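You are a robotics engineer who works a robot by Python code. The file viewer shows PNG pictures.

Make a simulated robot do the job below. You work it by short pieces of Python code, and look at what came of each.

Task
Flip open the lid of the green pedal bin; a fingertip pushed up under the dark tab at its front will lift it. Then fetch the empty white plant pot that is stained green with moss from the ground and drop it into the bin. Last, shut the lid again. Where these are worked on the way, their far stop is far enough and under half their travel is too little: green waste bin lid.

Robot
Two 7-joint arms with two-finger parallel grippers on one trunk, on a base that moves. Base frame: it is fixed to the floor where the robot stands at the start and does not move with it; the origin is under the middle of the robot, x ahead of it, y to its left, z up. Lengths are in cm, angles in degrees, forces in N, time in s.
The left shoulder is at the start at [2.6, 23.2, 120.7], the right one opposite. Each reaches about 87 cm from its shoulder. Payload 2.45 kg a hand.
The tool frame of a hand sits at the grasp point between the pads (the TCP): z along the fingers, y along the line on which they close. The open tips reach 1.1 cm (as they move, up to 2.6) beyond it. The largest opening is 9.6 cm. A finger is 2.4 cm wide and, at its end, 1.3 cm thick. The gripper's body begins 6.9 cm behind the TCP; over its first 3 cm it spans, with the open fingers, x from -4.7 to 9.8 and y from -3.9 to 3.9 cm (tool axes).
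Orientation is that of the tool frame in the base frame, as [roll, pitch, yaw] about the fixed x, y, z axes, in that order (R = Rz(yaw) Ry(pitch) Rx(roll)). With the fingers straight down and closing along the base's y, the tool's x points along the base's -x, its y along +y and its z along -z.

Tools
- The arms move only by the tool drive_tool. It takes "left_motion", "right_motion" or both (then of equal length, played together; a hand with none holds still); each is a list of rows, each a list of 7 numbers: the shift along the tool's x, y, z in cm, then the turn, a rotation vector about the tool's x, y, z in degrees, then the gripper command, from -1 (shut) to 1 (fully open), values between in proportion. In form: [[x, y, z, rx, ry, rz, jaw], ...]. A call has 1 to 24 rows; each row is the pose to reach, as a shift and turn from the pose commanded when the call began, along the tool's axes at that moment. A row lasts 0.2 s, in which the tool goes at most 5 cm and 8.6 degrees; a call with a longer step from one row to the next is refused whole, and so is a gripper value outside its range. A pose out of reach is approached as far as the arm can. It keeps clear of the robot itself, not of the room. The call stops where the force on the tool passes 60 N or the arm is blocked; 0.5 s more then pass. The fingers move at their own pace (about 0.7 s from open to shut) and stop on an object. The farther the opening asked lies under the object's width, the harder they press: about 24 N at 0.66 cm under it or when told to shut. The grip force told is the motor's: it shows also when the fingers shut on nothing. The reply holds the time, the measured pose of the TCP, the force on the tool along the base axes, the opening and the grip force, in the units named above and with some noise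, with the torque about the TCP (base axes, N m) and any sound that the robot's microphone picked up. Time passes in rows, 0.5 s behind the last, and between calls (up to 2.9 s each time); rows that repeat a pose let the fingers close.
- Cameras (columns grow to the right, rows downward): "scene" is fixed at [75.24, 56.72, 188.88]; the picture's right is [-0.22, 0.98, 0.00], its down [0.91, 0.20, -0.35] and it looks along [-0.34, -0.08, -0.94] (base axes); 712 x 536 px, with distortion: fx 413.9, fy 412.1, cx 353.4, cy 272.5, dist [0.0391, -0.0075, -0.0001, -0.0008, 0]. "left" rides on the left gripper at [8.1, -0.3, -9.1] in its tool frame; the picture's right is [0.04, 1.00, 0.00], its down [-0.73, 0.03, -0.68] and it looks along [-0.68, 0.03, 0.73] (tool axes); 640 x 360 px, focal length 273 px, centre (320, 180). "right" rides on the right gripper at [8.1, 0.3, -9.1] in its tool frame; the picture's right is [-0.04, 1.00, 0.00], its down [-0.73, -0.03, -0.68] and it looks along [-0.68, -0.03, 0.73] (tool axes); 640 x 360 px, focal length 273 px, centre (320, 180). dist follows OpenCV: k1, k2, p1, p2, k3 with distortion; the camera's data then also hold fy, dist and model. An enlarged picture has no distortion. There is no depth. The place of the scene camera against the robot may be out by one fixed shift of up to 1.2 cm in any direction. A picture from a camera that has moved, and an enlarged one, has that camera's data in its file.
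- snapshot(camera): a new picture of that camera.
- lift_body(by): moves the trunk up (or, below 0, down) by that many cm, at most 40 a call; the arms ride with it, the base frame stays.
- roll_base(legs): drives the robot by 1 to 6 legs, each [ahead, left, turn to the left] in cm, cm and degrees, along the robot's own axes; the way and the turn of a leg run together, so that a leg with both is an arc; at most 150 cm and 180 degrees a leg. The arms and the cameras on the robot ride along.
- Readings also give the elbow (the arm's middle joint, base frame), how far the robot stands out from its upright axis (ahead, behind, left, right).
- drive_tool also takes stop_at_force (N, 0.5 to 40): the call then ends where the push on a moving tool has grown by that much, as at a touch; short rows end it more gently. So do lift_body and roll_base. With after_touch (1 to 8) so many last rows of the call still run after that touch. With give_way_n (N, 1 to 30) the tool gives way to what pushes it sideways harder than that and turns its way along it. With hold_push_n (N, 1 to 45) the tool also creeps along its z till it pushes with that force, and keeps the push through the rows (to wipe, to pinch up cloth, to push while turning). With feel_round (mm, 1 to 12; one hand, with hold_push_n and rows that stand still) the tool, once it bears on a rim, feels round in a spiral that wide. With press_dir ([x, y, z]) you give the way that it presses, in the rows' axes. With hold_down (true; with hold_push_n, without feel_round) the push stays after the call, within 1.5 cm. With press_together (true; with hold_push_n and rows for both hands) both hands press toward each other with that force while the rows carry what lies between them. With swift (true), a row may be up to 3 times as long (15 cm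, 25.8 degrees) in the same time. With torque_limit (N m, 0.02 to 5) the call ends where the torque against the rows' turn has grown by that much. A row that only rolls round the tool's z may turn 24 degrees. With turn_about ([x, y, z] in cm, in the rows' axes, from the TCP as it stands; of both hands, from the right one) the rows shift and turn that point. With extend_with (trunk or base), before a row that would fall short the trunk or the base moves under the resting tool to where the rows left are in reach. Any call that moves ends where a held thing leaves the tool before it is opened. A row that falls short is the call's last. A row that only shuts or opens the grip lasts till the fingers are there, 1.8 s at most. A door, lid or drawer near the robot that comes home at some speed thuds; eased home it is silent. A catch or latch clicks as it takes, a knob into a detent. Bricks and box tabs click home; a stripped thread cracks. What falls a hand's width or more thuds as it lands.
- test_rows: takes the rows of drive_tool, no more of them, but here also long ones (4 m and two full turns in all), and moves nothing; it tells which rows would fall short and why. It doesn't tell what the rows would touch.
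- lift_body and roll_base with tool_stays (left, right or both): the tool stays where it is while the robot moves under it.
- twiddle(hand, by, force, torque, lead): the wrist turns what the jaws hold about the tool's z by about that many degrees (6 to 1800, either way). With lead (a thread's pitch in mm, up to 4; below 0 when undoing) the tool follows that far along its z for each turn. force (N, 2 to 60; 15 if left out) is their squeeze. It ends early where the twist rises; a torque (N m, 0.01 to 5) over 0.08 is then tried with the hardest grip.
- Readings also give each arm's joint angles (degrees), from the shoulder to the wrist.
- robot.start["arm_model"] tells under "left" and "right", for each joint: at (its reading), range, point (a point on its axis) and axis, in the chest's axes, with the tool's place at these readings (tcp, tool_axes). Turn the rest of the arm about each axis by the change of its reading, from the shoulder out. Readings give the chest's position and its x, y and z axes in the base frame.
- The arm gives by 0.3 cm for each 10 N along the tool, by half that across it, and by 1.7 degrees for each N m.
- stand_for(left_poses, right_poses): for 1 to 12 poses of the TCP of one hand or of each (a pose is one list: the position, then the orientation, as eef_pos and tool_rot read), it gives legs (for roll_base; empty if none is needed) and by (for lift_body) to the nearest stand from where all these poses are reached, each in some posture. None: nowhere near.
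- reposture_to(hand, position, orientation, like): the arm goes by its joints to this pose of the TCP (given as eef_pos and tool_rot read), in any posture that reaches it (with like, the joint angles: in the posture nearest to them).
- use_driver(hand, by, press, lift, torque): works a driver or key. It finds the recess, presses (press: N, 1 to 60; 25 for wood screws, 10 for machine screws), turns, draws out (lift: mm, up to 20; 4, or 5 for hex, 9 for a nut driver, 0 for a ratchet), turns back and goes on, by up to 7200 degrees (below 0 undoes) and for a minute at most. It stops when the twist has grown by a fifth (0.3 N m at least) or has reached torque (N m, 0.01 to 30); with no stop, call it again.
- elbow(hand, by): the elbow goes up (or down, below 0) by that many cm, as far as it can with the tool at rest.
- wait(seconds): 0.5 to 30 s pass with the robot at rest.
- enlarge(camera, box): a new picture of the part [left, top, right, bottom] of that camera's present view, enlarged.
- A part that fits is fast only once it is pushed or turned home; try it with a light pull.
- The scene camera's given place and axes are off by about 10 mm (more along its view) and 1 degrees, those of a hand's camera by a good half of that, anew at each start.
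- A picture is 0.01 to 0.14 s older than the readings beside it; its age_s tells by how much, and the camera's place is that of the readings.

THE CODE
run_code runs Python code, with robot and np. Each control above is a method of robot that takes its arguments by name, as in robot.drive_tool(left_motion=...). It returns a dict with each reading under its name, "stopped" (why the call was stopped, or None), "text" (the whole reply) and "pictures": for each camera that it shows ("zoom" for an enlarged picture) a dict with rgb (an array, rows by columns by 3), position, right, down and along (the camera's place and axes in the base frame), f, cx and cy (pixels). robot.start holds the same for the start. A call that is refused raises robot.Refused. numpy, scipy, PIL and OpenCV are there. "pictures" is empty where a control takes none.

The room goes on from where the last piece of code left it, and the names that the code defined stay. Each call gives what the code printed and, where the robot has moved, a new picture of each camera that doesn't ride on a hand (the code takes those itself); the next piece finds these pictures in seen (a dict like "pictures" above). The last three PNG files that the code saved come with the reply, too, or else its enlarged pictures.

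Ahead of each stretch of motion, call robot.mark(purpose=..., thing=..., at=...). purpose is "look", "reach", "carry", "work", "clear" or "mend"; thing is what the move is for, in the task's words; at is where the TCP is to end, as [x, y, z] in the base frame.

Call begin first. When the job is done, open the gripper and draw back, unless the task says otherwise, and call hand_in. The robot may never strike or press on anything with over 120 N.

Request:
begin()

```text
The code runs in /workdir/runs/start0.
time: 0.0
left_eef_pos: [38.15, -1.87, 81.15]
left_tool_rot: [180.0, -0.1, -180.0]
left_ft_force: [-0.4, 0.1, 0.1]
left_torque: [0.01, -0.01, -0.04]
left_finger_gap: 9.6
left_grip_force: 0.1
left_joint angles: [28.4, 1.9, -48.2, 100.0, 23.1, -115.3, 55.0]
left_elbow: [19.86, 21.9, 90.81]
right_eef_pos: [32.26, -31.75, 74.12]
right_tool_rot: [180.0, -0.1, 180.0]
right_ft_force: [0.9, 0.2, 0.4]
right_torque: [0.01, -0.01, 0.01]
right_finger_gap: 9.61
right_grip_force: 0.1
right_joint angles: [14.9, 60.6, -46.0, 116.8, 50.0, -79.3, 46.1]
right_elbow: [8.97, -52.16, 102.83]
trunk travel left (down, up): [-37.4, 19.2]
robot x, y, heading: [-0.14, 0.05, -0.0]
stands out: [43.5, 30.7, 30.0, 60.3]
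chest position: [0.93, -0.36, 120.56]
chest axes: [[0.9995, 0.0001, -0.0313], [0.0, 1.0, 0.0024], [0.0313, -0.0024, 0.9995]]
at 0 s; pictures: scene
```

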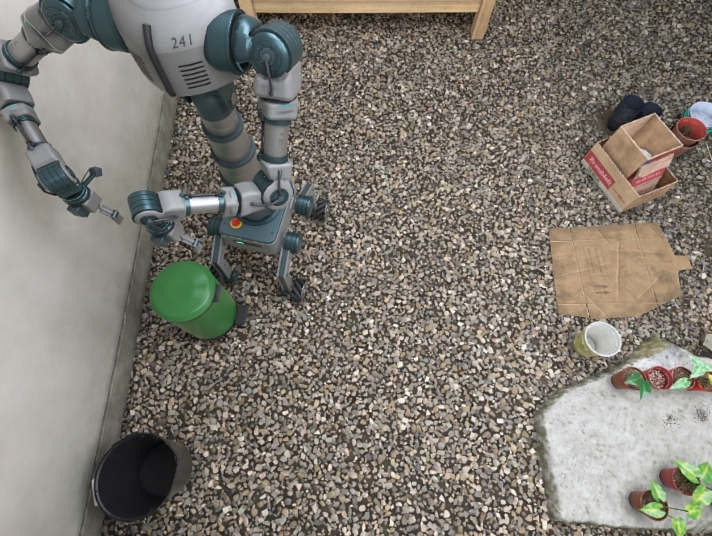

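```python
from PIL import Image
import json
print(robot.start.keys())
for k,v in robot.start.items():
    if k not in('pictures','text'): print(k, v)
p=robot.start['pictures']['scene']
print({k:v for k,v in p.items() if k!='rgb'})
z=robot.enlarge(camera='scene',box=[130,230,280,360]); Image.fromarray(z['pictures']['zoom']['rgb']).save('z1.png')
print({k:v for k,v in z['pictures']['zoom'].items() if k!='rgb'})
zb=z['pictures']['zoom']
l=robot.snapshot(camera='left'); Image.fromarray(l['pictures']['left']['rgb']).save('l.png')
r=robot.snapshot(camera='right'); Image.fromarray(r['pictures']['right']['rgb']).save('r.png')
print({k:v for k,v in l['pictures']['left'].items() if k!='rgb'})
print({k:v for k,v in r['pictures']['right'].items() if k!='rgb'})
```

```text
dict_keys(['stopped', 'text', 'time', 'left_eef_pos', 'left_tool_rot', 'left_ft_force', 'left_torque', 'left_finger_gap', 'left_grip_force', 'left_joint angles', 'left_elbow', 'right_eef_pos', 'right_tool_rot', 'right_ft_force', 'right_torque', 'right_finger_gap', 'right_grip_force', 'right_joint angles', 'right_elbow', 'trunk travel left (down, up)', 'robot x, y, heading', 'stands out', 'chest position', 'chest axes', 'pictures', 'arm_model'])
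stopped None
time 0.0
left_eef_pos [38.15, -1.87, 81.15]
left_tool_rot [180.0, -0.1, -180.0]
left_ft_force [-0.4, 0.1, 0.1]
left_torque [0.01, -0.01, -0.04]
left_finger_gap 9.6
left_grip_force 0.1
left_joint angles [28.4, 1.9, -48.2, 100.0, 23.1, -115.3, 55.0]
left_elbow [19.86, 21.9, 90.81]
right_eef_pos [32.26, -31.75, 74.12]
right_tool_rot [180.0, -0.1, 180.0]
right_ft_force [0.9, 0.2, 0.4]
right_torque [0.01, -0.01, 0.01]
right_finger_gap 9.61
right_grip_force 0.1
right_joint angles [14.9, 60.6, -46.0, 116.8, 50.0, -79.3, 46.1]
right_elbow [8.97, -52.16, 102.83]
trunk travel left (down, up) [-37.4, 19.2]
robot x, y, heading [-0.14, 0.05, -0.0]
stands out [43.5, 30.7, 30.0, 60.3]
chest position [0.93, -0.36, 120.56]
chest axes [[0.9995, 0.0001, -0.0313], [0.0, 1.0, 0.0024], [0.0313, -0.0024, 0.9995]]
arm_model {'left': {'at': [28.4, 1.87, -48.24, 100.03, 23.14, -115.33, 54.99], 'range': [[-66.0, 170.0], [-23.0, 147.0], [-147.0, 147.0], [2.0, 144.0], [-164.0, 164.0], [-115.0, 115.0], [-172.0, 172.0]], 'point': [[1.66, 16.43, 0.08], [1.67, 23.53, 0.06], [6.59, 23.84, -8.98], [19.88, 22.31, -29.16], [26.74, 14.51, -27.1], [37.6, -1.4, -17.46], [37.78, -1.42, -22.96]], 'axis': [[-0.0001, -1.0, 0.0024], [0.8783, 0.0011, 0.4781], [-0.4779, -0.0305, 0.8779], [-0.6449, -0.6665, -0.3741], [-0.5041, 0.7388, -0.4472], [-0.8187, -0.5736, -0.0248], [-0.0327, 0.0036, 0.9995]], 'slides': [False, False, False, False, False, False, False], 'tcp': [38.27, -1.48, -38.11], 'tool_axes': [[-0.9995, 0.0002, -0.0327], [0.0003, 1.0, -0.0035], [0.0327, -0.0036, -0.9995]]}, 'right': {'at': [14.89, 60.59, -45.96, 116.78, 50.02, -79.26, 46.07], 'range': [[-66.0, 170.0], [-23.0, 147.0], [-147.0, 147.0], [2.0, 144.0], [-164.0, 164.0], [-115.0, 115.0], [-172.0, 172.0]], 'point': [[1.66, -15.85, 0.16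], [1.66, -22.95, 0.17], [2.97, -31.93, -4.69], [8.57, -51.82, -17.32], [17.02, -46.53, -20.88], [31.83, -31.3, -24.47], [32.01, -31.32, -29.97]], 'axis': [[-0.0001, -1.0, 0.0024], [-0.9657, -0.0005, -0.2596], [0.1274, -0.8723, -0.4721], [0.537, -0.3395, 0.7722], [0.687, 0.7072, -0.1668], [0.7201, -0.6933, 0.0265], [0.0327, -0.0041, -0.9995]], 'slides': [False, False, False, False, False, False, False], 'tcp': [32.5, -31.39, -45.12], 'tool_axes': [[-0.9995, -0.0005, -0.0327], [-0.0004, 1.0, -0.0042], [0.0327, -0.0041, -0.9995]]}}
{'position': array([ 75.24,  56.72, 188.88]), 'right': array([-0.2152,  0.9766,  0.    ]), 'down': array([ 0.9143,  0.2015, -0.3514]), 'along': array([-0.3432, -0.0756, -0.9362]), 'f': 413.9, 'cx': 353.4, 'cy': 272.5, 'fy': 412.1, 'dist': array([ 0.0391, -0.0075, -0.0001, -0.0008,  0.    ]), 'model': 'radial', 'age_s': 0.035}
{'position': array([ 75.24,  56.72, 188.88]), 'right': array([-0.2152,  0.9766,  0.    ]), 'down': array([ 0.9143,  0.2015, -0.3514]), 'along': array([-0.3432, -0.0756, -0.9362]), 'f': 1713.3, 'cx': 964.1, 'cy': 176.1, 'age_s': 0.035}
{'position': array([30.17, -2.24, 90.1 ]), 'right': array([-4.170e-02,  9.991e-01,  1.000e-04]), 'down': array([0.7337, 0.0306, 0.6787]), 'along': array([ 0.6781,  0.0284, -0.7343]), 'f': 273.3, 'cx': 320.0, 'cy': 180.0, 'age_s': 0.029}
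{'position': array([ 24.1 , -31.39,  83.36]), 'right': array([ 0.0392,  0.9992, -0.    ]), 'down': array([ 0.7347, -0.0288,  0.6779]), 'along': array([ 0.6773, -0.0267, -0.7352]), 'f': 273.3, 'cx': 320.0, 'cy': 180.0, 'age_s': 0.02}
at 0 s; pictures: z1.png, l.png, r.png
```

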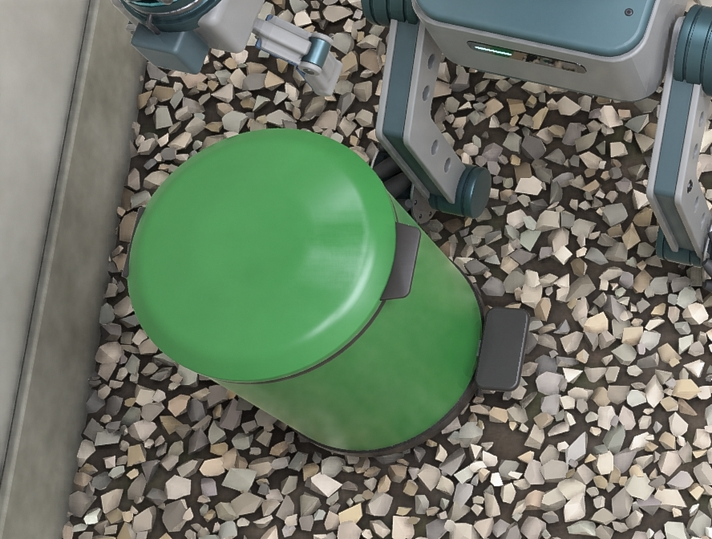

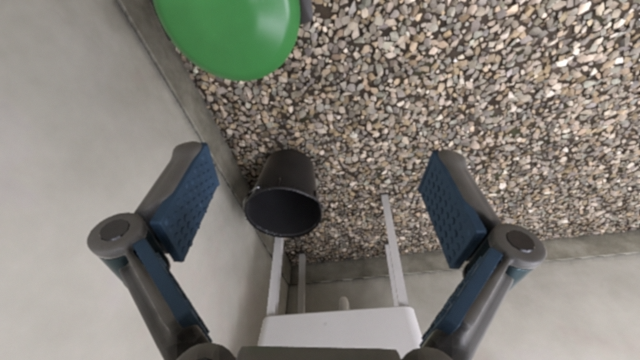

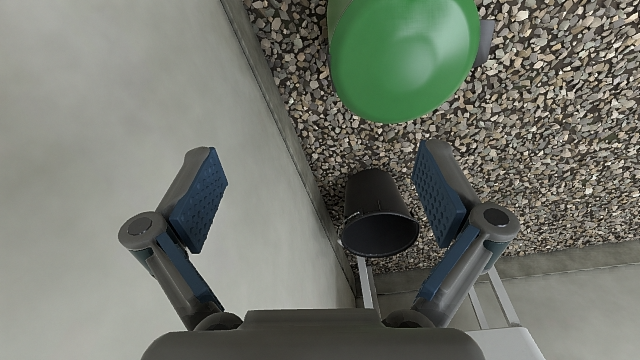

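```python
import cv2
from scipy.spatial.transform import Rotation as Rot
def ray(p,u,v):
    f=p['f']; fy=p.get('fy',f)
    if 'dist' in p and p['dist'] is not None:
        K=np.array([[f,0,p['cx']],[0,fy,p['cy']],[0,0,1.]])
        x,y=cv2.undistortPoints(np.array([[[u,v]]],float),K,np.array(p['dist'],float))[0,0]
    else:
        x=(u-p['cx'])/f; y=(v-p['cy'])/fy
    d=np.array(p['right'])*x+np.array(p['down'])*y+np.array(p['along'])
    return np.array(p['position'],float), d/np.linalg.norm(d)
def onz(p,u,v,z):
    o,d=ray(p,u,v); return o+d*(z-o[2])/d[2]
def proj(p,P):
    P=np.atleast_2d(P)-np.array(p['position'])
    x=P@np.array(p['right']); y=P@np.array(p['down']); z=P@np.array(p['along'])
    x=x/z;y=y/z
    if 'dist' in p and p['dist'] is not None:
        k1,k2,p1,p2,k3=p['dist']; r2=x*x+y*y; g=1+k1*r2+k2*r2*r2+k3*r2**3
        x,y=x*g+2*p1*x*y+p2*(r2+2*x*x), y*g+p1*(r2+2*y*y)+2*p2*x*y
    return np.c_[x*p['f']+p['cx'], y*p.get('fy',p['f'])+p['cy']]
def tri(*rs):
    A=np.zeros((3,3));b=np.zeros(3)
    for o,d in rs:
        M=np.eye(3)-np.outer(d,d);A+=M;b+=M@o
    P=np.linalg.solve(A,b)
    return P,[round(float(np.linalg.norm(np.cross(P-o,d))),2) for o,d in rs]
def zoom(cam,box,name):
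    z=robot.enlarge(camera=cam,box=box)['pictures']['zoom']; Image.fromarray(z['rgb']).save(name); return z
def snap(cam,name):
    z=robot.snapshot(camera=cam)['pictures'][cam]; Image.fromarray(z['rgb']).save(name); return z
S0=p; L0=l['pictures']['left']; R0=r['pictures']['right']
zp=zoom('scene',[560,305,640,375],'zp.png')
zq=zoom('scene',[570,80,712,230],'zq.png')
zr=zoom('right',[300,0,520,130],'zr.png')
```

```text
at 0 s; pictures: zp.png, zq.png, zr.png
```

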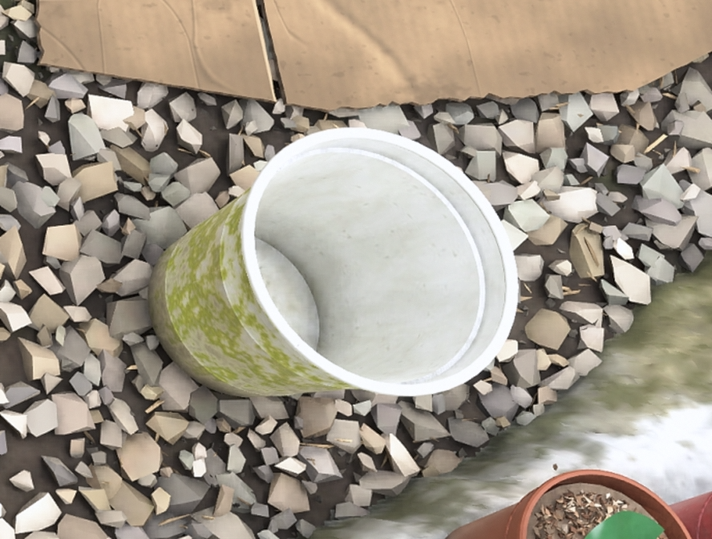

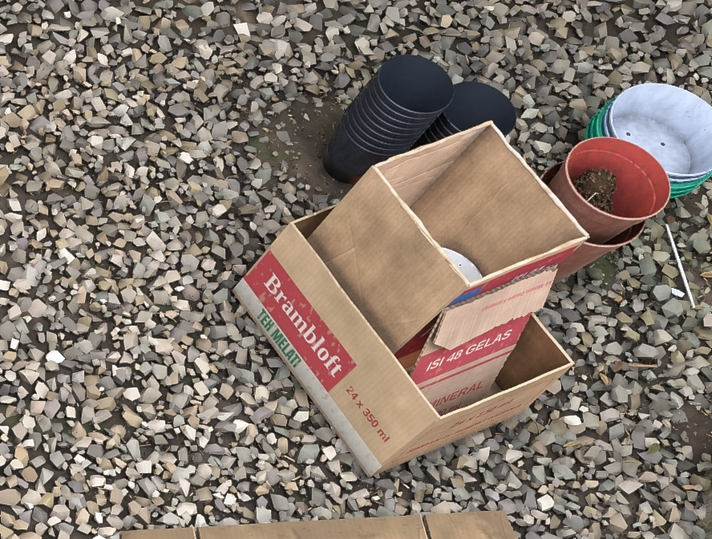

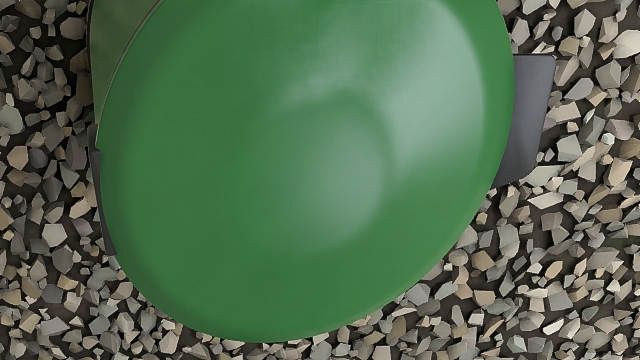

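```python
zt=zoom('scene',[200,275,240,315],'zt.png')
zl=zoom('left',[260,0,340,45],'zl.png')
zr2=zoom('right',[450,5,530,80],'zr2.png')
```

```text
at 0 s; pictures: zt.png, zl.png, zr2.png
```

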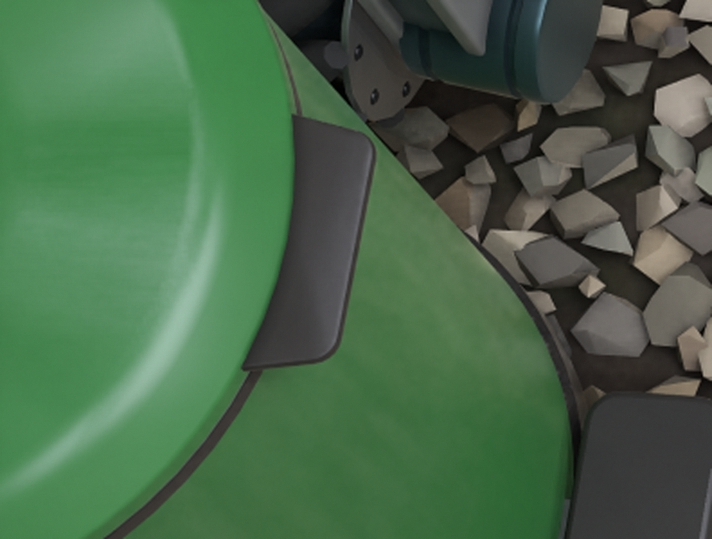

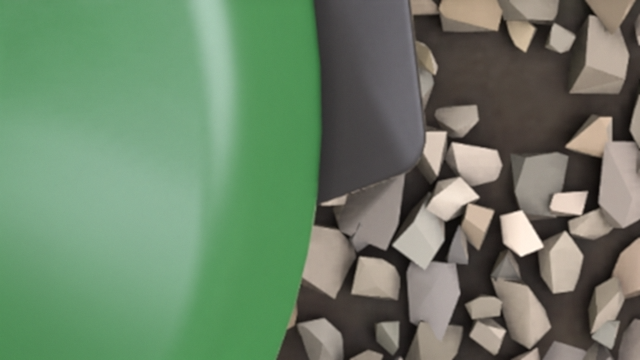

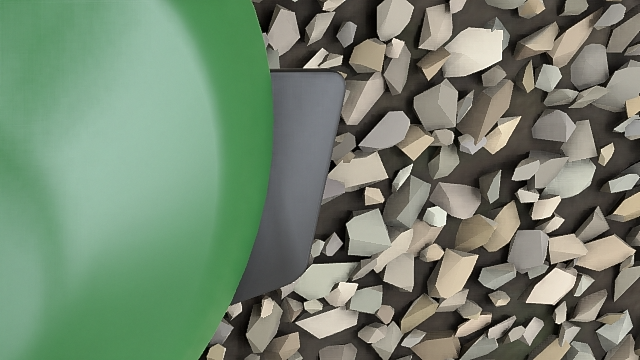

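```python
print('far', tri(ray(zt,336,359),ray(zl,424,166),ray(zr2,305,281)))
print('far hands', tri(ray(zl,424,166),ray(zr2,305,281)))
print('far s+r', tri(ray(zt,336,359),ray(zr2,305,281)))
print('far s+l', tri(ray(zt,336,359),ray(zl,424,166)))
print('near', tri(ray(zt,376,137),ray(zr2,347,72)))
def circ(P):
    A=np.c_[2*P[:,0],2*P[:,1],np.ones(len(P))];b=(P[:,:2]**2).sum(1)
    s=np.linalg.lstsq(A,b,rcond=None)[0];r=np.sqrt(s[2]+s[0]**2+s[1]**2)
    return s[:2].round(2),round(r,2),(np.linalg.norm(P[:,:2]-s[:2],axis=1)-r).round(2)
lid_s=[(128,268),(140,215),(190,155),(275,128),(340,142),(385,190),(396,240),(382,298),(340,345),(290,373),(230,381),(170,358),(138,315)]
lid_r=[(100,150),(112,85),(165,0),(497,0),(514,70),(498,175),(450,250),(370,315),(270,342),(190,328),(130,280),(108,230)]
lid_l=[(153,0),(170,35),(200,66),(240,80),(275,68),(295,42),(300,10)]
for h in (40,42,44,46,48):
    print(h,[circ(np.array([onz(c,*q,h) for q in pts]))[:2] for c,pts in((zb,lid_s),(zr,lid_r),(L0,lid_l))])
print('base',circ(np.array([onz(zb,*q,1) for q in [(300,443),(350,456),(400,452),(445,428),(472,395),(485,320),(478,290)]])))
print('pedal',[onz(zb,*q,3).round(1) for q in [(489,308),(530,312),(517,392),(476,388)]])
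rim=[(243,235),(262,172),(300,140),(355,127),(420,145),(480,190),(517,265),(508,330),(470,378),(410,396),(350,383),(290,345),(255,290)]
for h in (10,12,14,16,18): print(h,circ(np.array([onz(zp,*q,h) for q in rim]))[:2])
print('pot base',circ(np.array([onz(zp,*q,0.3) for q in [(165,250),(149,290),(155,330),(178,365),(215,389)]])))
print('in bottom',circ(np.array([onz(zp,*q,0.8) for q in [(258,238),(290,260),(312,290),(320,325),(318,347)]])))
print('wall',[onz(S0,*q,0).round(1) for q in [(178,100),(140,320),(100,530)]])
print('slab',[onz(S0,*q,2).round(1) for q in [(660,340),(620,362),(550,395),(535,425),(552,520)]])
print('cardboard',[onz(S0,*q,1).round(1) for q in [(550,230),(558,316),(637,318),(681,295)]])
print('bucket',[onz(S0,*q,0).round(1) for q in [(165,468),(192,462)]])
```

```text
far (array([42.14767255, -3.35572568, 35.71296226]), [0.26, 0.41, 0.28])
far hands (array([42.57472202, -2.98632055, 34.53691787]), [0.03, 0.03])
far s+r (array([42.04807562, -3.60821234, 35.71331916]), [0.13, 0.13])
far s+l (array([42.11115655, -3.02677391, 36.80274495]), [0.1, 0.1])
near (array([35.43111226, -4.6813679 , 35.67870391]), [0.16, 0.16])
40 [(array([ 41.55, -16.34]), np.float64(12.16)), (array([ 39.49, -19.35]), np.float64(11.19)), (array([ 40.2 , -16.37]), np.float64(11.36))]
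42 [(array([ 42.  , -15.36]), np.float64(12.0)), (array([ 38.78, -19.9 ]), np.float64(10.67)), (array([ 39.8 , -15.81]), np.float64(10.91))]
44 [(array([ 42.45, -14.38]), np.float64(11.83)), (array([ 38.07, -20.46]), np.float64(10.15)), (array([ 39.4 , -15.24]), np.float64(10.46))]
46 [(array([ 42.9, -13.4]), np.float64(11.67)), (array([ 37.36, -21.02]), np.float64(9.64)), (array([ 39.  , -14.68]), np.float64(10.0))]
48 [(array([ 43.36, -12.41]), np.float64(11.51)), (array([ 36.65, -21.57]), np.float64(9.12)), (array([ 38.6 , -14.11]), np.float64(9.55))]
base (array([ 40.75, -19.09]), np.float64(12.81), array([ 0.18, -0.29, -0.04,  0.16,  0.09, -0.21,  0.09]))
pedal [array([34.1, -7.1,  3. ]), array([33.6, -2.5,  3. ]), array([42.7, -1.1,  3. ]), array([43.2, -5.7,  3. ])]
10 (array([ 16.44, 153.75]), np.float64(7.6))
12 (array([ 17.09, 152.66]), np.float64(7.52))
14 (array([ 17.75, 151.58]), np.float64(7.43))
16 (array([ 18.41, 150.49]), np.float64(7.35))
18 (array([ 19.07, 149.41]), np.float64(7.26))
pot base (array([ 18.26, 150.62]), np.float64(4.98), array([ 0.02, -0.03,  0.  ,  0.03, -0.02]))
in bottom (array([ 18.36, 150.52]), np.float64(4.85), array([ 0.  , -0.01,  0.02, -0.02,  0.01]))
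wall [array([-75.4, -78.7,   0. ]), array([ 50.2, -49.8,   0. ]), array([131.5, -31.2,   0. ])]
slab [array([  8.8, 182.4,   2. ]), array([ 22.7, 165.3,   2. ]), array([ 43.7, 136.4,   2. ]), array([ 57.3, 130.8,   2. ]), array([ 90.7, 139. ,   2. ])]
cardboard [array([-37.1, 132.7,   1. ]), array([  7.1, 138.7,   1. ]), array([  0.2, 173.5,   1. ]), array([-15.5, 193.2,   1. ])]
bucket [array([106.2, -15.2,   0. ]), array([101.9,  -5.3,   0. ])]
at 0 s; pictures: none, as the robot has not moved
```

```python
zw=zoom('scene',[150,160,350,310],'zw.png')
zw2=zoom('scene',[0,0,200,150],'zw2.png')
C=np.array([40.8,-18.2,0]); a=np.radians(99.5); F=np.array([np.cos(a),np.sin(a),0]); Sd=np.array([np.sin(a),-np.cos(a),0]); U=np.array([0,0,1.])
def Rtool(z,x):
    z=np.array(z,float);z/=np.linalg.norm(z);x=np.array(x,float);x=x-z*(x@z);x/=np.linalg.norm(x);return np.c_[x,np.cross(z,x),z]
def pose(P,R): return [*map(float,P),*map(float,Rot.from_matrix(R).as_euler('xyz',degrees=True))]
def RA(phi):
    p=np.radians(phi); return Rtool(-F*np.cos(p)-U*np.sin(p),U*np.cos(p)-F*np.sin(p))
def RB(phi):
    p=np.radians(phi); return Rtool(-F*np.cos(p)-U*np.sin(p),-Sd)
for nm,RR in(('A',RA),('B',RB)):
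    ps=[pose(C+F*20+U*34,RR(15)),pose(C+F*15.5+U*34,RR(15)),pose(C+F*8+U*54,RR(20)),pose(C-F*15+U*61,RR(25))]
    print(nm,robot.stand_for(left_poses=ps)['text'])
print(robot.stand_for(left_poses=[[18.3,143.3,14,180,0,180]])['text'])
print([onz(S0,*q,3).round(1) for q in [(300,300),(325,218),(228,283)]])
```

```text
A legs: [[7.5, 0.0, 0.0], [0.0, 0.0, -15.0]]
by: -30.0
B legs: [[0.0, 0.0, -15.0]]
by: -30.0
legs: [[7.5, 112.5, 0.0]]
by: -30.0
[array([25.9, 20.3,  3. ]), array([-18.6,  21.4,   3. ]), array([ 25.1, -15.1,   3. ])]
at 0 s; pictures: scene, zw.png, zw2.png
```

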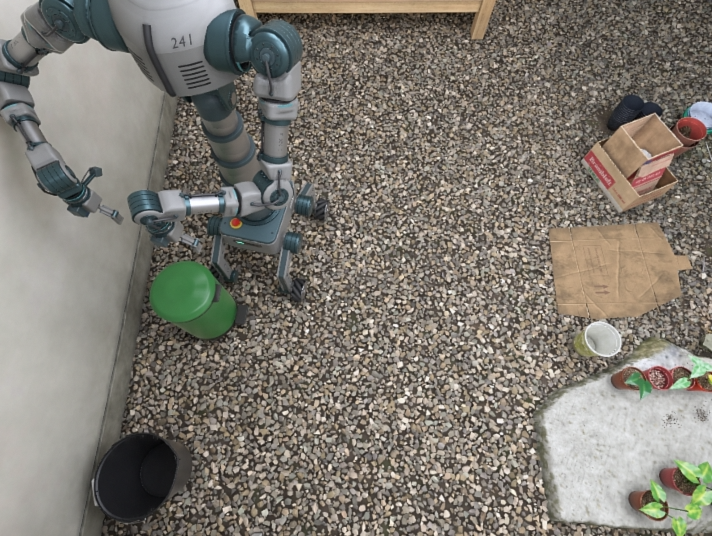

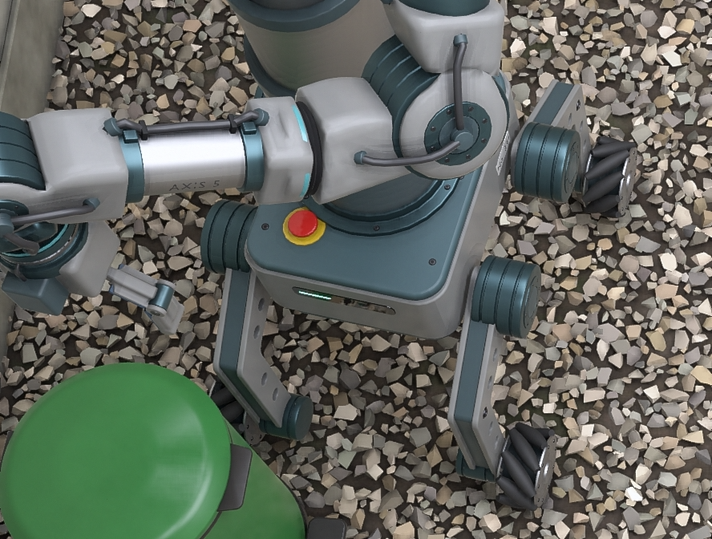

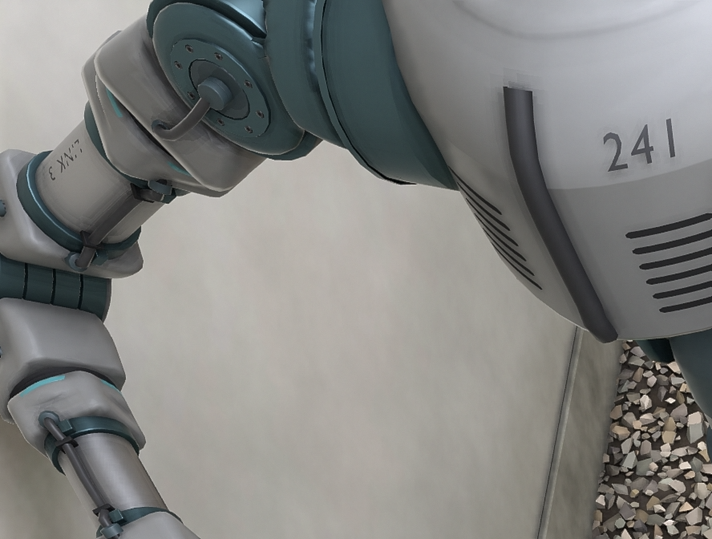

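```python
ST=dict(robot.start)
def upd(r):
    for k,v in r.items():
        if k not in('pictures','text'): ST[k]=v
    return r
def show(r,keys=('stopped','time','left_eef_pos','left_tool_rot','left_ft_force','left_torque','left_finger_gap','left_grip_force','left_joint angles','left_elbow','right_eef_pos','robot x, y, heading')):
    for k in keys:
        if k in r: print(k,':',r[k])
def leg_to(x,y,h):
    x0,y0,h0=ST['robot x, y, heading']; th=np.radians(h-h0); d=np.array([x-x0,y-y0])
    a=-np.radians(h0)-th/2; k=1 if abs(th)<1e-6 else (th/2)/np.sin(th/2)
    v=k*np.array([[np.cos(a),-np.sin(a)],[np.sin(a),np.cos(a)]])@d
    return [float(v[0]),float(v[1]),float(h-h0)]
print([onz(zw,*q,6).round(1) for q in [(528,467),(612,175),(228,400)]])
lg=leg_to(0,20,-30); print(lg)
robot.mark(purpose='reach',thing='dark tab of the green pedal bin lid',at=[38.2,-2.5,34.0])
r=upd(robot.roll_base(legs=[lg])); print(r['text'])
```

```text
[array([22.2, 19.2,  6. ]), array([-21.8,  19.5,   6. ]), array([ 21.7, -21.8,   6. ])]
[-5.086110980261071, 19.528771816596105, -30.0]
time: 2.5
left_eef_pos: [32.45, -0.54, 81.14]
left_tool_rot: [179.9, -0.2, 150.3]
left_ft_force: [-0.1, 0.0, 0.0]
left_torque: [0.01, -0.03, -0.02]
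left_finger_gap: 9.6
left_grip_force: 0.0
left_joint angles: [28.4, 1.9, -48.2, 100.1, 23.2, -115.4, 55.0]
left_elbow: [28.37, 29.07, 90.95]
right_eef_pos: [12.55, -23.61, 74.19]
right_tool_rot: [179.9, -0.2, 150.3]
right_ft_force: [-0.8, -0.3, -0.4]
right_torque: [0.0, 0.0, 0.02]
right_finger_gap: 9.61
right_grip_force: 0.1
right_joint angles: [14.9, 60.5, -46.0, 116.7, 50.1, -79.3, 46.0]
right_elbow: [-17.6, -29.66, 102.92]
trunk travel left (down, up): [-37.4, 19.2]
robot x, y, heading: [0.26, 20.24, -29.5]
stands out: [43.5, 30.2, 30.0, 60.3]
chest position: [0.91, 19.18, 120.58]
chest axes: [[0.8679, -0.4957, -0.0314], [0.496, 0.8683, 0.0021], [0.0262, -0.0175, 0.9995]]
at 2 s; pictures: scene
```

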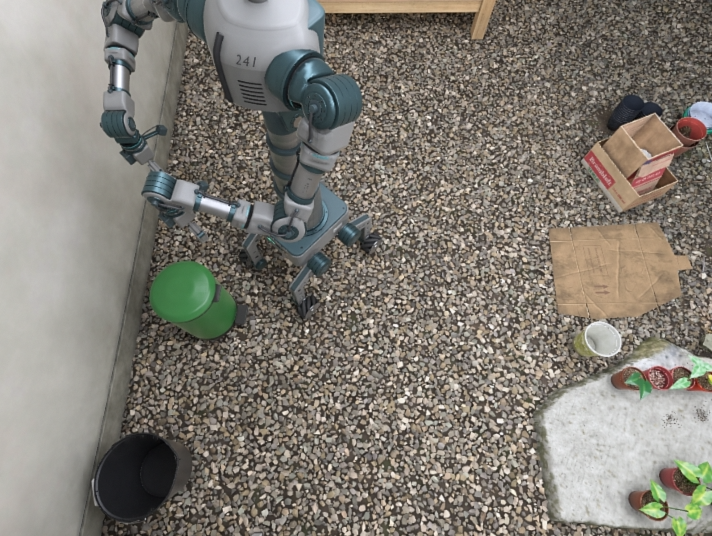

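```python
L1=snap('left','l1.png')
r=upd(robot.lift_body(by=-30)); print(r['text'])
L2=snap('left','l2.png')
```

```text
time: 6.7
left_eef_pos: [32.31, -0.56, 51.26]
left_tool_rot: [179.8, 0.1, 150.2]
left_ft_force: [-0.2, 0.7, 0.2]
left_torque: [0.02, -0.01, -0.01]
left_finger_gap: 9.6
left_grip_force: 0.1
left_joint angles: [53.3, 9.9, -62.8, 114.0, 33.7, -115.4, 74.6]
left_elbow: [38.07, 28.95, 60.79]
right_eef_pos: [12.37, -23.65, 44.16]
right_tool_rot: [-180.0, -0.2, 150.3]
right_ft_force: [-0.5, 0.6, 0.4]
right_torque: [-0.03, -0.03, -0.02]
right_finger_gap: 9.61
right_grip_force: 0.1
right_joint angles: [14.7, 63.9, -31.0, 129.1, 43.5, -79.4, 49.1]
right_elbow: [-17.26, -31.52, 73.2]
trunk travel left (down, up): [-7.4, 49.2]
robot x, y, heading: [0.25, 20.21, -29.5]
stands out: [42.8, 30.2, 33.6, 61.6]
chest position: [7.92, 15.29, 90.69]
chest axes: [[0.7926, -0.4517, -0.4096], [0.496, 0.8683, 0.0022], [0.3547, -0.205, 0.9122]]
at 7 s; pictures: scene, l1.png, l2.png
```

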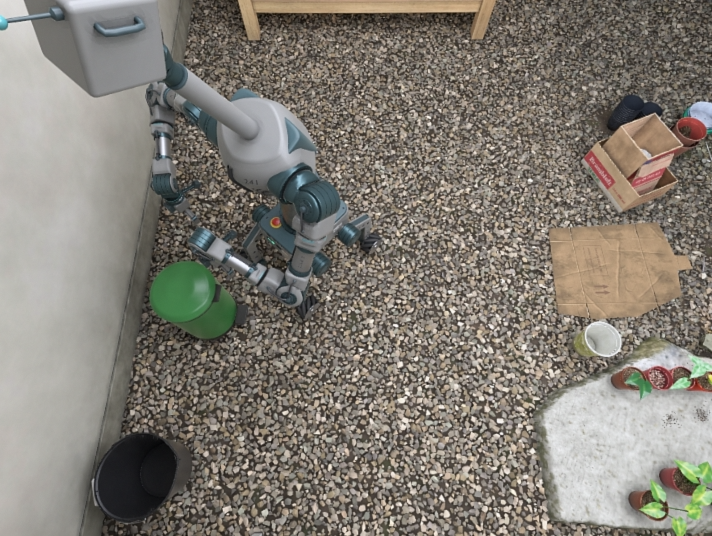

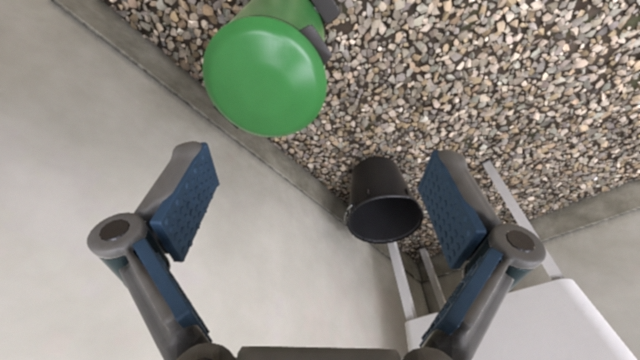

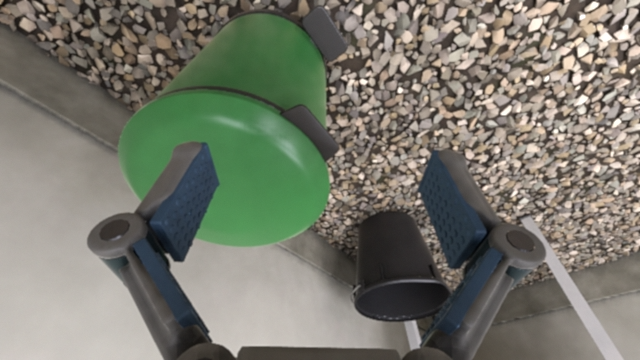

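```python
zl2=zoom('left',[260,85,380,175],'zl2.png')
zh=zoom('scene',[140,270,180,310],'zh.png')
AM=robot.start['arm_model']
def fk(q,hand='left',st=None):
    st=st or ST; m=AM[hand]; T=np.eye(4); pts=[]
    for i in range(7):
        ax=np.array(m['axis'][i]);ax=ax/np.linalg.norm(ax);pt=np.array(m['point'][i])
        pts.append((T@np.r_[pt,1])[:3])
        Ri=Rot.from_rotvec(ax*np.radians(q[i]-m['at'][i])).as_matrix();Ti=np.eye(4);Ti[:3,:3]=Ri;Ti[:3,3]=pt-Ri@pt;T=T@Ti
    P=(T@np.r_[m['tcp'],1])[:3];R=T[:3,:3]@np.array(m['tool_axes']).T
    A=np.array(st['chest axes']).T;c=np.array(st['chest position'])
    return c+A@P,A@R,[c+A@x for x in pts]
P,R,pts=fk(ST['left_joint angles']);print(P,Rot.from_matrix(R).as_euler('xyz',degrees=True),np.round(pts,1))
print(ST['chest axes'])
```

```text
[32.43205713 -0.36876396 51.65437784] [-179.87695588    0.25384846  150.21600145] [[17.4 28.8 90.1]
 [20.9 35.  90.1]
 [26.1 34.  81.3]
 [38.2 28.9 60.9]
 [37.2 18.5 63. ]
 [32.4 -0.3 72.3]
 [32.4 -0.3 66.8]]
[[0.7926, -0.4517, -0.4096], [0.496, 0.8683, 0.0022], [0.3547, -0.205, 0.9122]]
at 7 s; pictures: zl2.png, zh.png
```

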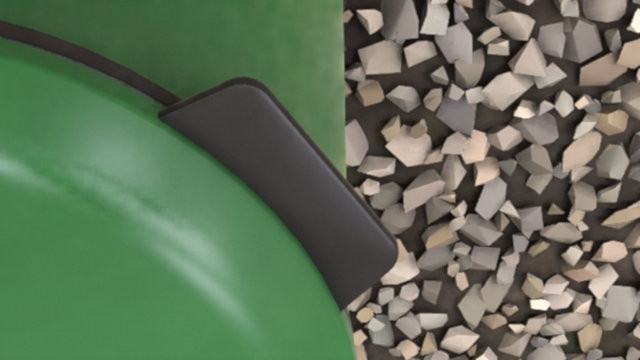

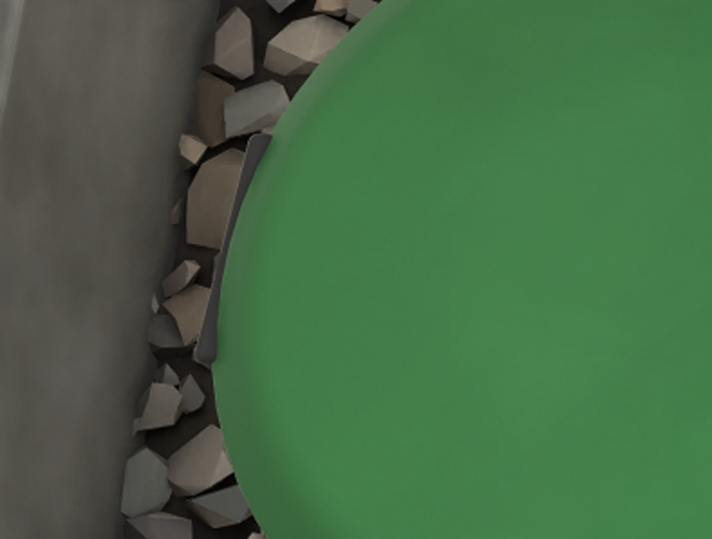

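```python
print('far', tri(ray(zt,336,359),ray(zl,424,166),ray(zr2,305,281),ray(zl2,404,256)))
print('far hands', tri(ray(zl,424,166),ray(zr2,305,281),ray(zl2,404,256)))
print('near', tri(ray(zt,376,137),ray(zr2,347,72),ray(zl2,249,75)))
print('near h', tri(ray(zr2,347,72),ray(zl2,249,75)))
print('near root', tri(ray(zt,295,116),ray(zl2,160,116)))
print('hinge',[onz(zh,*q,35.5).round(1) for q in [(250,135),(194,358)]],[onz(zr,*q,35.5).round(1) for q in [(90,148),(107,255)]])
lid_l2=[(118,150),(128,120),(165,96),(205,91),(250,99),(281,114),(325,160),(330,190),(318,218),(285,240),(245,246),(205,241),(135,195)]
for h in (35,35.5,36,36.5): print(h,circ(np.array([onz(L2,*q,h) for q in lid_l2])))
from scipy.spatial.transform import Slerp
def cur(hand='left'):
    return np.array(ST[hand+'_eef_pos'],float),Rot.from_euler('xyz',ST[hand+'_tool_rot'],degrees=True).as_matrix()
def rows_from(poses,P0,R0):
    out=[]
    for P,R,j in poses:
        out.append([*map(float,R0.T@(P-P0)),*map(float,np.degrees(Rot.from_matrix(R0.T@R).as_rotvec())),float(j)])
    return out
P0,R0_=cur()
for nm,RR in(('A',RA),('B',RB)):
    ps=[(C+F*21+U*34.5,RR(15),-1),(C+F*15.5+U*34,RR(15),-1),(C+F*8+U*54,RR(20),-1),(C-F*15+U*61,RR(20),-1)]
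    print(nm,np.degrees(Rot.from_matrix(R0_.T@RR(15)).magnitude()),robot.test_rows(left_motion=rows_from(ps,P0,R0_))['text'])
```

```text
far (array([42.19000467, -3.27973816, 35.73234957]), [0.32, 0.33, 0.35, 0.22])
far hands (array([42.49216904, -3.15519728, 35.1393997 ]), [0.2, 0.18, 0.2])
near (array([35.53937164, -4.4953808 , 35.63147941]), [0.27, 0.22, 0.33])
near h (array([35.82454268, -4.38502985, 35.08357293]), [0.11, 0.11])
near root (array([35.37164636, -6.64120924, 36.3572404 ]), [0.18, 0.18])
hinge [array([ 39. , -31.5,  35.5]), array([ 45.7, -30.5,  35.5])] [array([ 39.5, -30.8,  35.5]), array([ 46.3, -29.9,  35.5])]
35 (array([ 41.89, -18.58]), np.float64(13.04), array([-0.17, -0.04,  0.04,  0.09,  0.14,  0.06,  0.03, -0.1 , -0.19,
       -0.06,  0.06,  0.35, -0.2 ]))
35.5 (array([ 41.56, -18.15]), np.float64(12.78), array([-0.17, -0.04,  0.04,  0.09,  0.13,  0.06,  0.03, -0.1 , -0.19,
       -0.06,  0.06,  0.34, -0.2 ]))
36 (array([ 41.23, -17.72]), np.float64(12.52), array([-0.17, -0.04,  0.04,  0.09,  0.13,  0.06,  0.02, -0.1 , -0.18,
       -0.06,  0.05,  0.34, -0.2 ]))
36.5 (array([ 40.9 , -17.29]), np.float64(12.26), array([-0.16, -0.04,  0.04,  0.08,  0.13,  0.06,  0.02, -0.1 , -0.18,
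       -0.06,  0.05,  0.33, -0.19]))
A 140.43087535329977 every row is in reach
B 83.45326048850319 every row is in reach
at 7 s; pictures: scene
```

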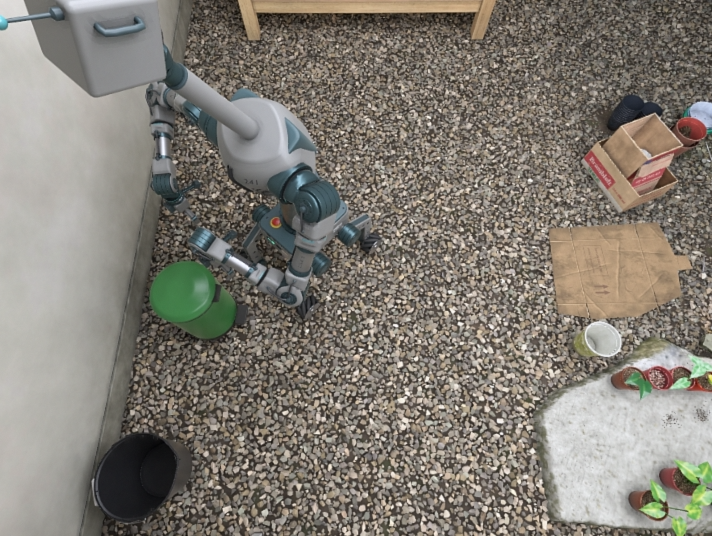

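```python
a=np.radians(99.0); F=np.array([np.cos(a),np.sin(a),0]); Sd=np.array([np.sin(a),-np.cos(a),0])
Tb=np.array([39.0,-3.8,35.2]); H=Tb-27.0*F; C=np.array([41.1,-18.0,0])
def ease(n,k=0.6):
    t=np.arange(1,n+1)/n; return (1-k)*t+k*(3*t*t-2*t**3)
def bez(pts,t):
    pts=[np.array(p,float) for p in pts]
    while len(pts)>1: pts=[(1-t)*p+t*q for p,q in zip(pts[:-1],pts[1:])]
    return pts[0]
def path(ctrl,Ra,Rb,n,jaw,k=0.6,rs=lambda t:t):
    sl=Slerp([0,1],Rot.from_matrix([Ra,Rb]))
    return [(bez(ctrl,t),sl(min(1,max(0,rs(t)))).as_matrix(),jaw(t) if callable(jaw) else jaw) for t in ease(n,k)]
def steps(ps,P0,R0):
    m=[0,0]
    for P,R,j in ps:
        m=[max(m[0],np.linalg.norm(P-P0)),max(m[1],np.degrees(Rot.from_matrix(R0.T@R).magnitude()))];P0,R0=P,R
    return np.round(m,2)
def go(ps,hand='left',test=True,**kw):
    P0,R0=cur(hand); rows=rows_from(ps,P0,R0); print('max step',steps(ps,P0,R0))
    if test:
        t=robot.test_rows(**{hand+'_motion':rows})['text']
        if 'every row is in reach' not in t: print(t); return None
    r=upd(robot.drive_tool(**{hand+'_motion':rows},**kw)); show(r); 
    for ln in r['text'].split('\n'):
        if ':' not in ln or ln.split(':')[0] not in r: print('>>',ln)
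    return r
Rp=RB(15); tip=Tb+F*3-U*3.0; Ppre=tip-2.6*Rp[:,2]; print(Ppre)
P0,R0_=cur()
ps=path([P0,Ppre+F*3+U*8,Ppre],R0_,Rp,14,-1)
robot.mark(purpose='reach',thing='dark tab of the green pedal bin lid',at=list(map(float,Ppre)))
r=go(ps)
L3=snap('left','l3.png')
```

```text
[38.13782597  1.64355258 32.87292952]
max step [1.87 7.69]
stopped : None
time : 10.7
left_eef_pos : [38.2, 1.7, 32.84]
left_tool_rot : [-105.0, 0.0, -170.8]
left_ft_force : [0.8, 0.0, -0.1]
left_torque : [-0.01, -0.01, -0.01]
left_finger_gap : 0.0
left_grip_force : 18.3
left_joint angles : [33.5, 31.0, -72.3, 77.8, 44.1, 23.5, 72.7]
left_elbow : [33.66, 45.15, 59.46]
right_eef_pos : [12.36, -23.54, 44.22]
robot x, y, heading : [0.24, 20.21, -29.5]
at 11 s; pictures: scene, l3.png
```

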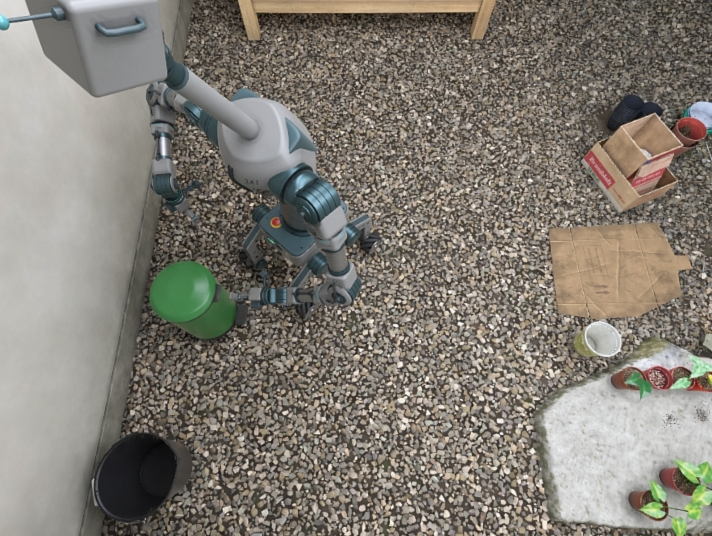

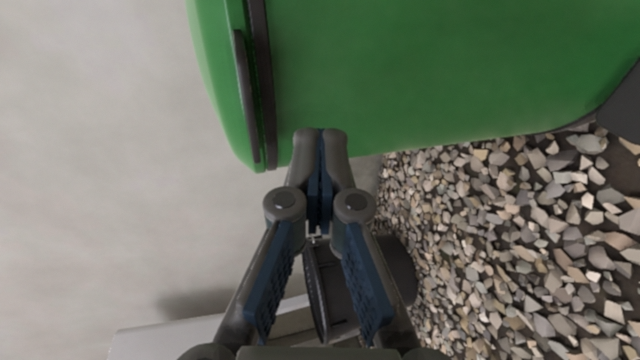

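```python
z3=zoom('left',[160,10,480,190],'z3.png')
z4=zoom('scene',[195,270,265,322],'z4.png')
P0,R0_=cur()
for zz in (2.0,2.3,2.6):
  print(zz,proj(z3,[P0+R0_@np.array([x,y,zz]) for x,y in((1.2,-1.3),(1.2,1.3),(-1.2,0))]).round(0).tolist(),proj(z4,[P0+R0_@np.array([x,y,zz]) for x,y in((1.2,-1.3),(-1.2,-1.3))]).round(0).tolist())
print(proj(z3,[Tb-3.4*Sd,Tb,Tb+3.4*Sd]).round(0))
```

```text
2.0 [[270.0, 237.0], [382.0, 241.0], [322.0, 318.0]] [[364.0, 247.0], [354.0, 307.0]]
2.3 [[271.0, 231.0], [381.0, 235.0], [322.0, 311.0]] [[357.0, 247.0], [347.0, 307.0]]
2.6 [[272.0, 224.0], [380.0, 228.0], [322.0, 304.0]] [[350.0, 247.0], [340.0, 307.0]]
[[175.  90.]
 [192. 216.]
 [204. 309.]]
at 11 s; pictures: z3.png, z4.png
```

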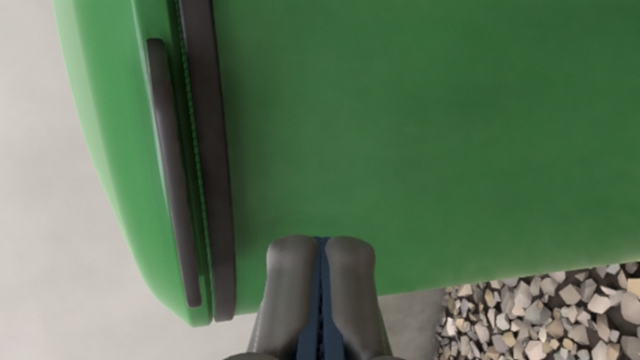

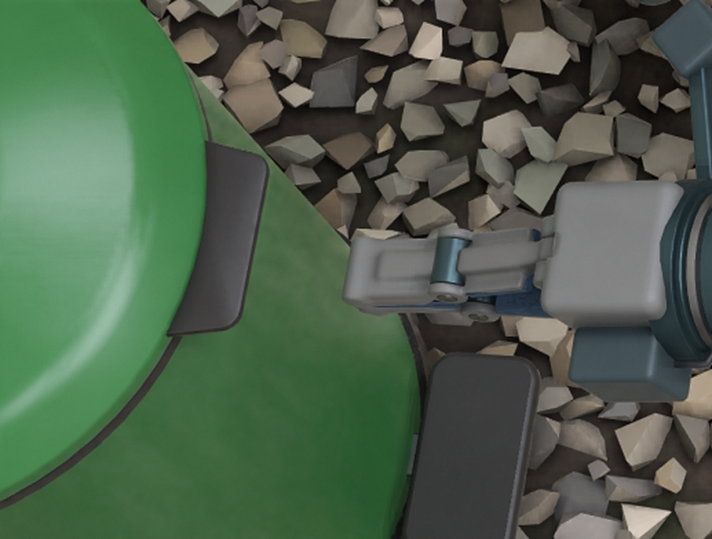

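```python
e=np.array([0,-1.2,2.2])
H=np.array([*(Tb-27.0*F)[:2],35.3])
def arcP(th,rho,R,ee=e):
    t=np.radians(th); return H+rho*(F*np.cos(t)+U*np.sin(t))-R@ee
Rp=RB(15); P0,R0_=cur()
Pu=arcP(-3.3,25.75,Rp); print(P0,Pu)
ps=[(P0+(Pu-P0)*t,Rp,-1) for t in (0.2,0.5,0.8,0.96)]
ths=[-2.5,-1,1,4,8,13,18.5,24,29.5,35,40.5,46,51.5,57,62,66,69,70]
ps+=[(arcP(t,25.7-0.4*min(1,max(0,t-4)/25),Rp),Rp,-1) for t in ths]
robot.mark(purpose='work',thing='lid of the green pedal bin, pushed up under its dark tab',at=list(map(float,ps[-1][0])))
r=go(ps)
L4=snap('left','l4.png'); z4=zoom('scene',[120,230,260,340],'z4.png')
```

```text
[38.2   1.7  32.84] [38.82120769 -2.67114981 33.22801721]
max step [2.45 0.2 ]
stopped : None
time : 15.4
left_eef_pos : [41.53, -19.4, 58.6]
left_tool_rot : [-105.2, -0.1, -171.1]
left_ft_force : [1.0, 0.0, -0.4]
left_torque : [-0.01, 0.01, -0.04]
left_finger_gap : 0.0
left_grip_force : 17.8
left_joint angles : [33.6, -0.2, -37.4, 101.7, 26.4, -36.4, 70.1]
left_elbow : [26.94, 29.19, 56.41]
right_eef_pos : [12.41, -23.61, 44.26]
robot x, y, heading : [0.24, 20.21, -29.5]
at 15 s; pictures: scene, l4.png, z4.png
```

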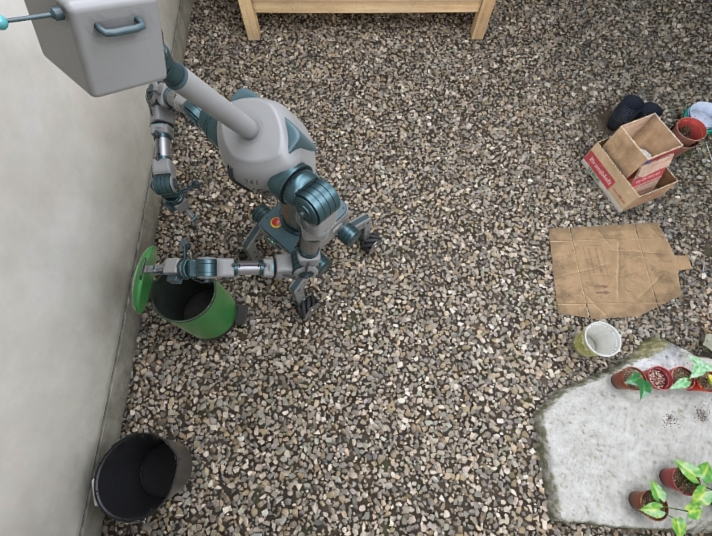

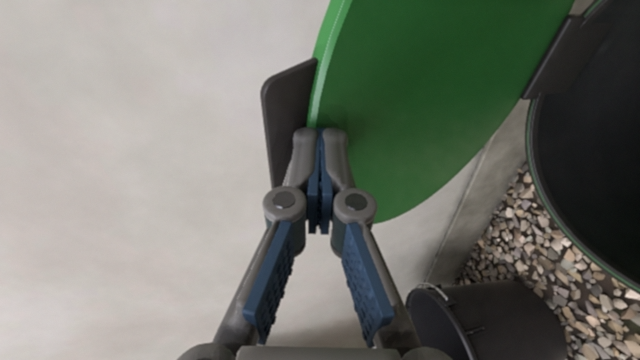

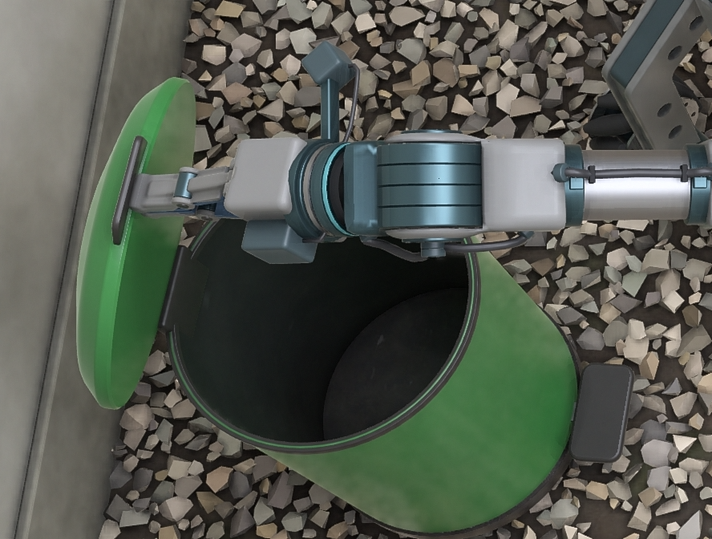

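```python
ps=[(arcP(t,25.4,Rp),Rp,-1) for t in np.linspace(72,96,13)]
robot.mark(purpose='work',thing='lid of the green pedal bin, pushed open past upright',at=list(map(float,ps[-1][0])))
r=go(ps,stop_at_force=2.0)
L5=snap('left','l5.png'); z5=zoom('scene',[100,220,260,340],'z5.png')
```

```text
max step [0.95 0.25]
stopped : stopped in row 13 (left hand): the force on the tool changed by as much as was asked; the commanded pose now lies on the row's line, as far along as the tool got
time : 20.4
left_eef_pos : [43.13, -29.51, 59.99]
left_tool_rot : [-104.8, 0.0, -171.1]
left_ft_force : [0.2, -0.4, 0.1]
left_torque : [0.01, -0.01, 0.01]
left_finger_gap : 0.0
left_grip_force : 17.8
left_joint angles : [45.5, -12.3, -37.2, 81.3, 25.2, -32.2, 68.6]
left_elbow : [28.81, 19.97, 59.94]
right_eef_pos : [12.41, -23.61, 44.27]
robot x, y, heading : [0.24, 20.21, -29.5]
at 20 s; pictures: scene, l5.png, z5.png
```

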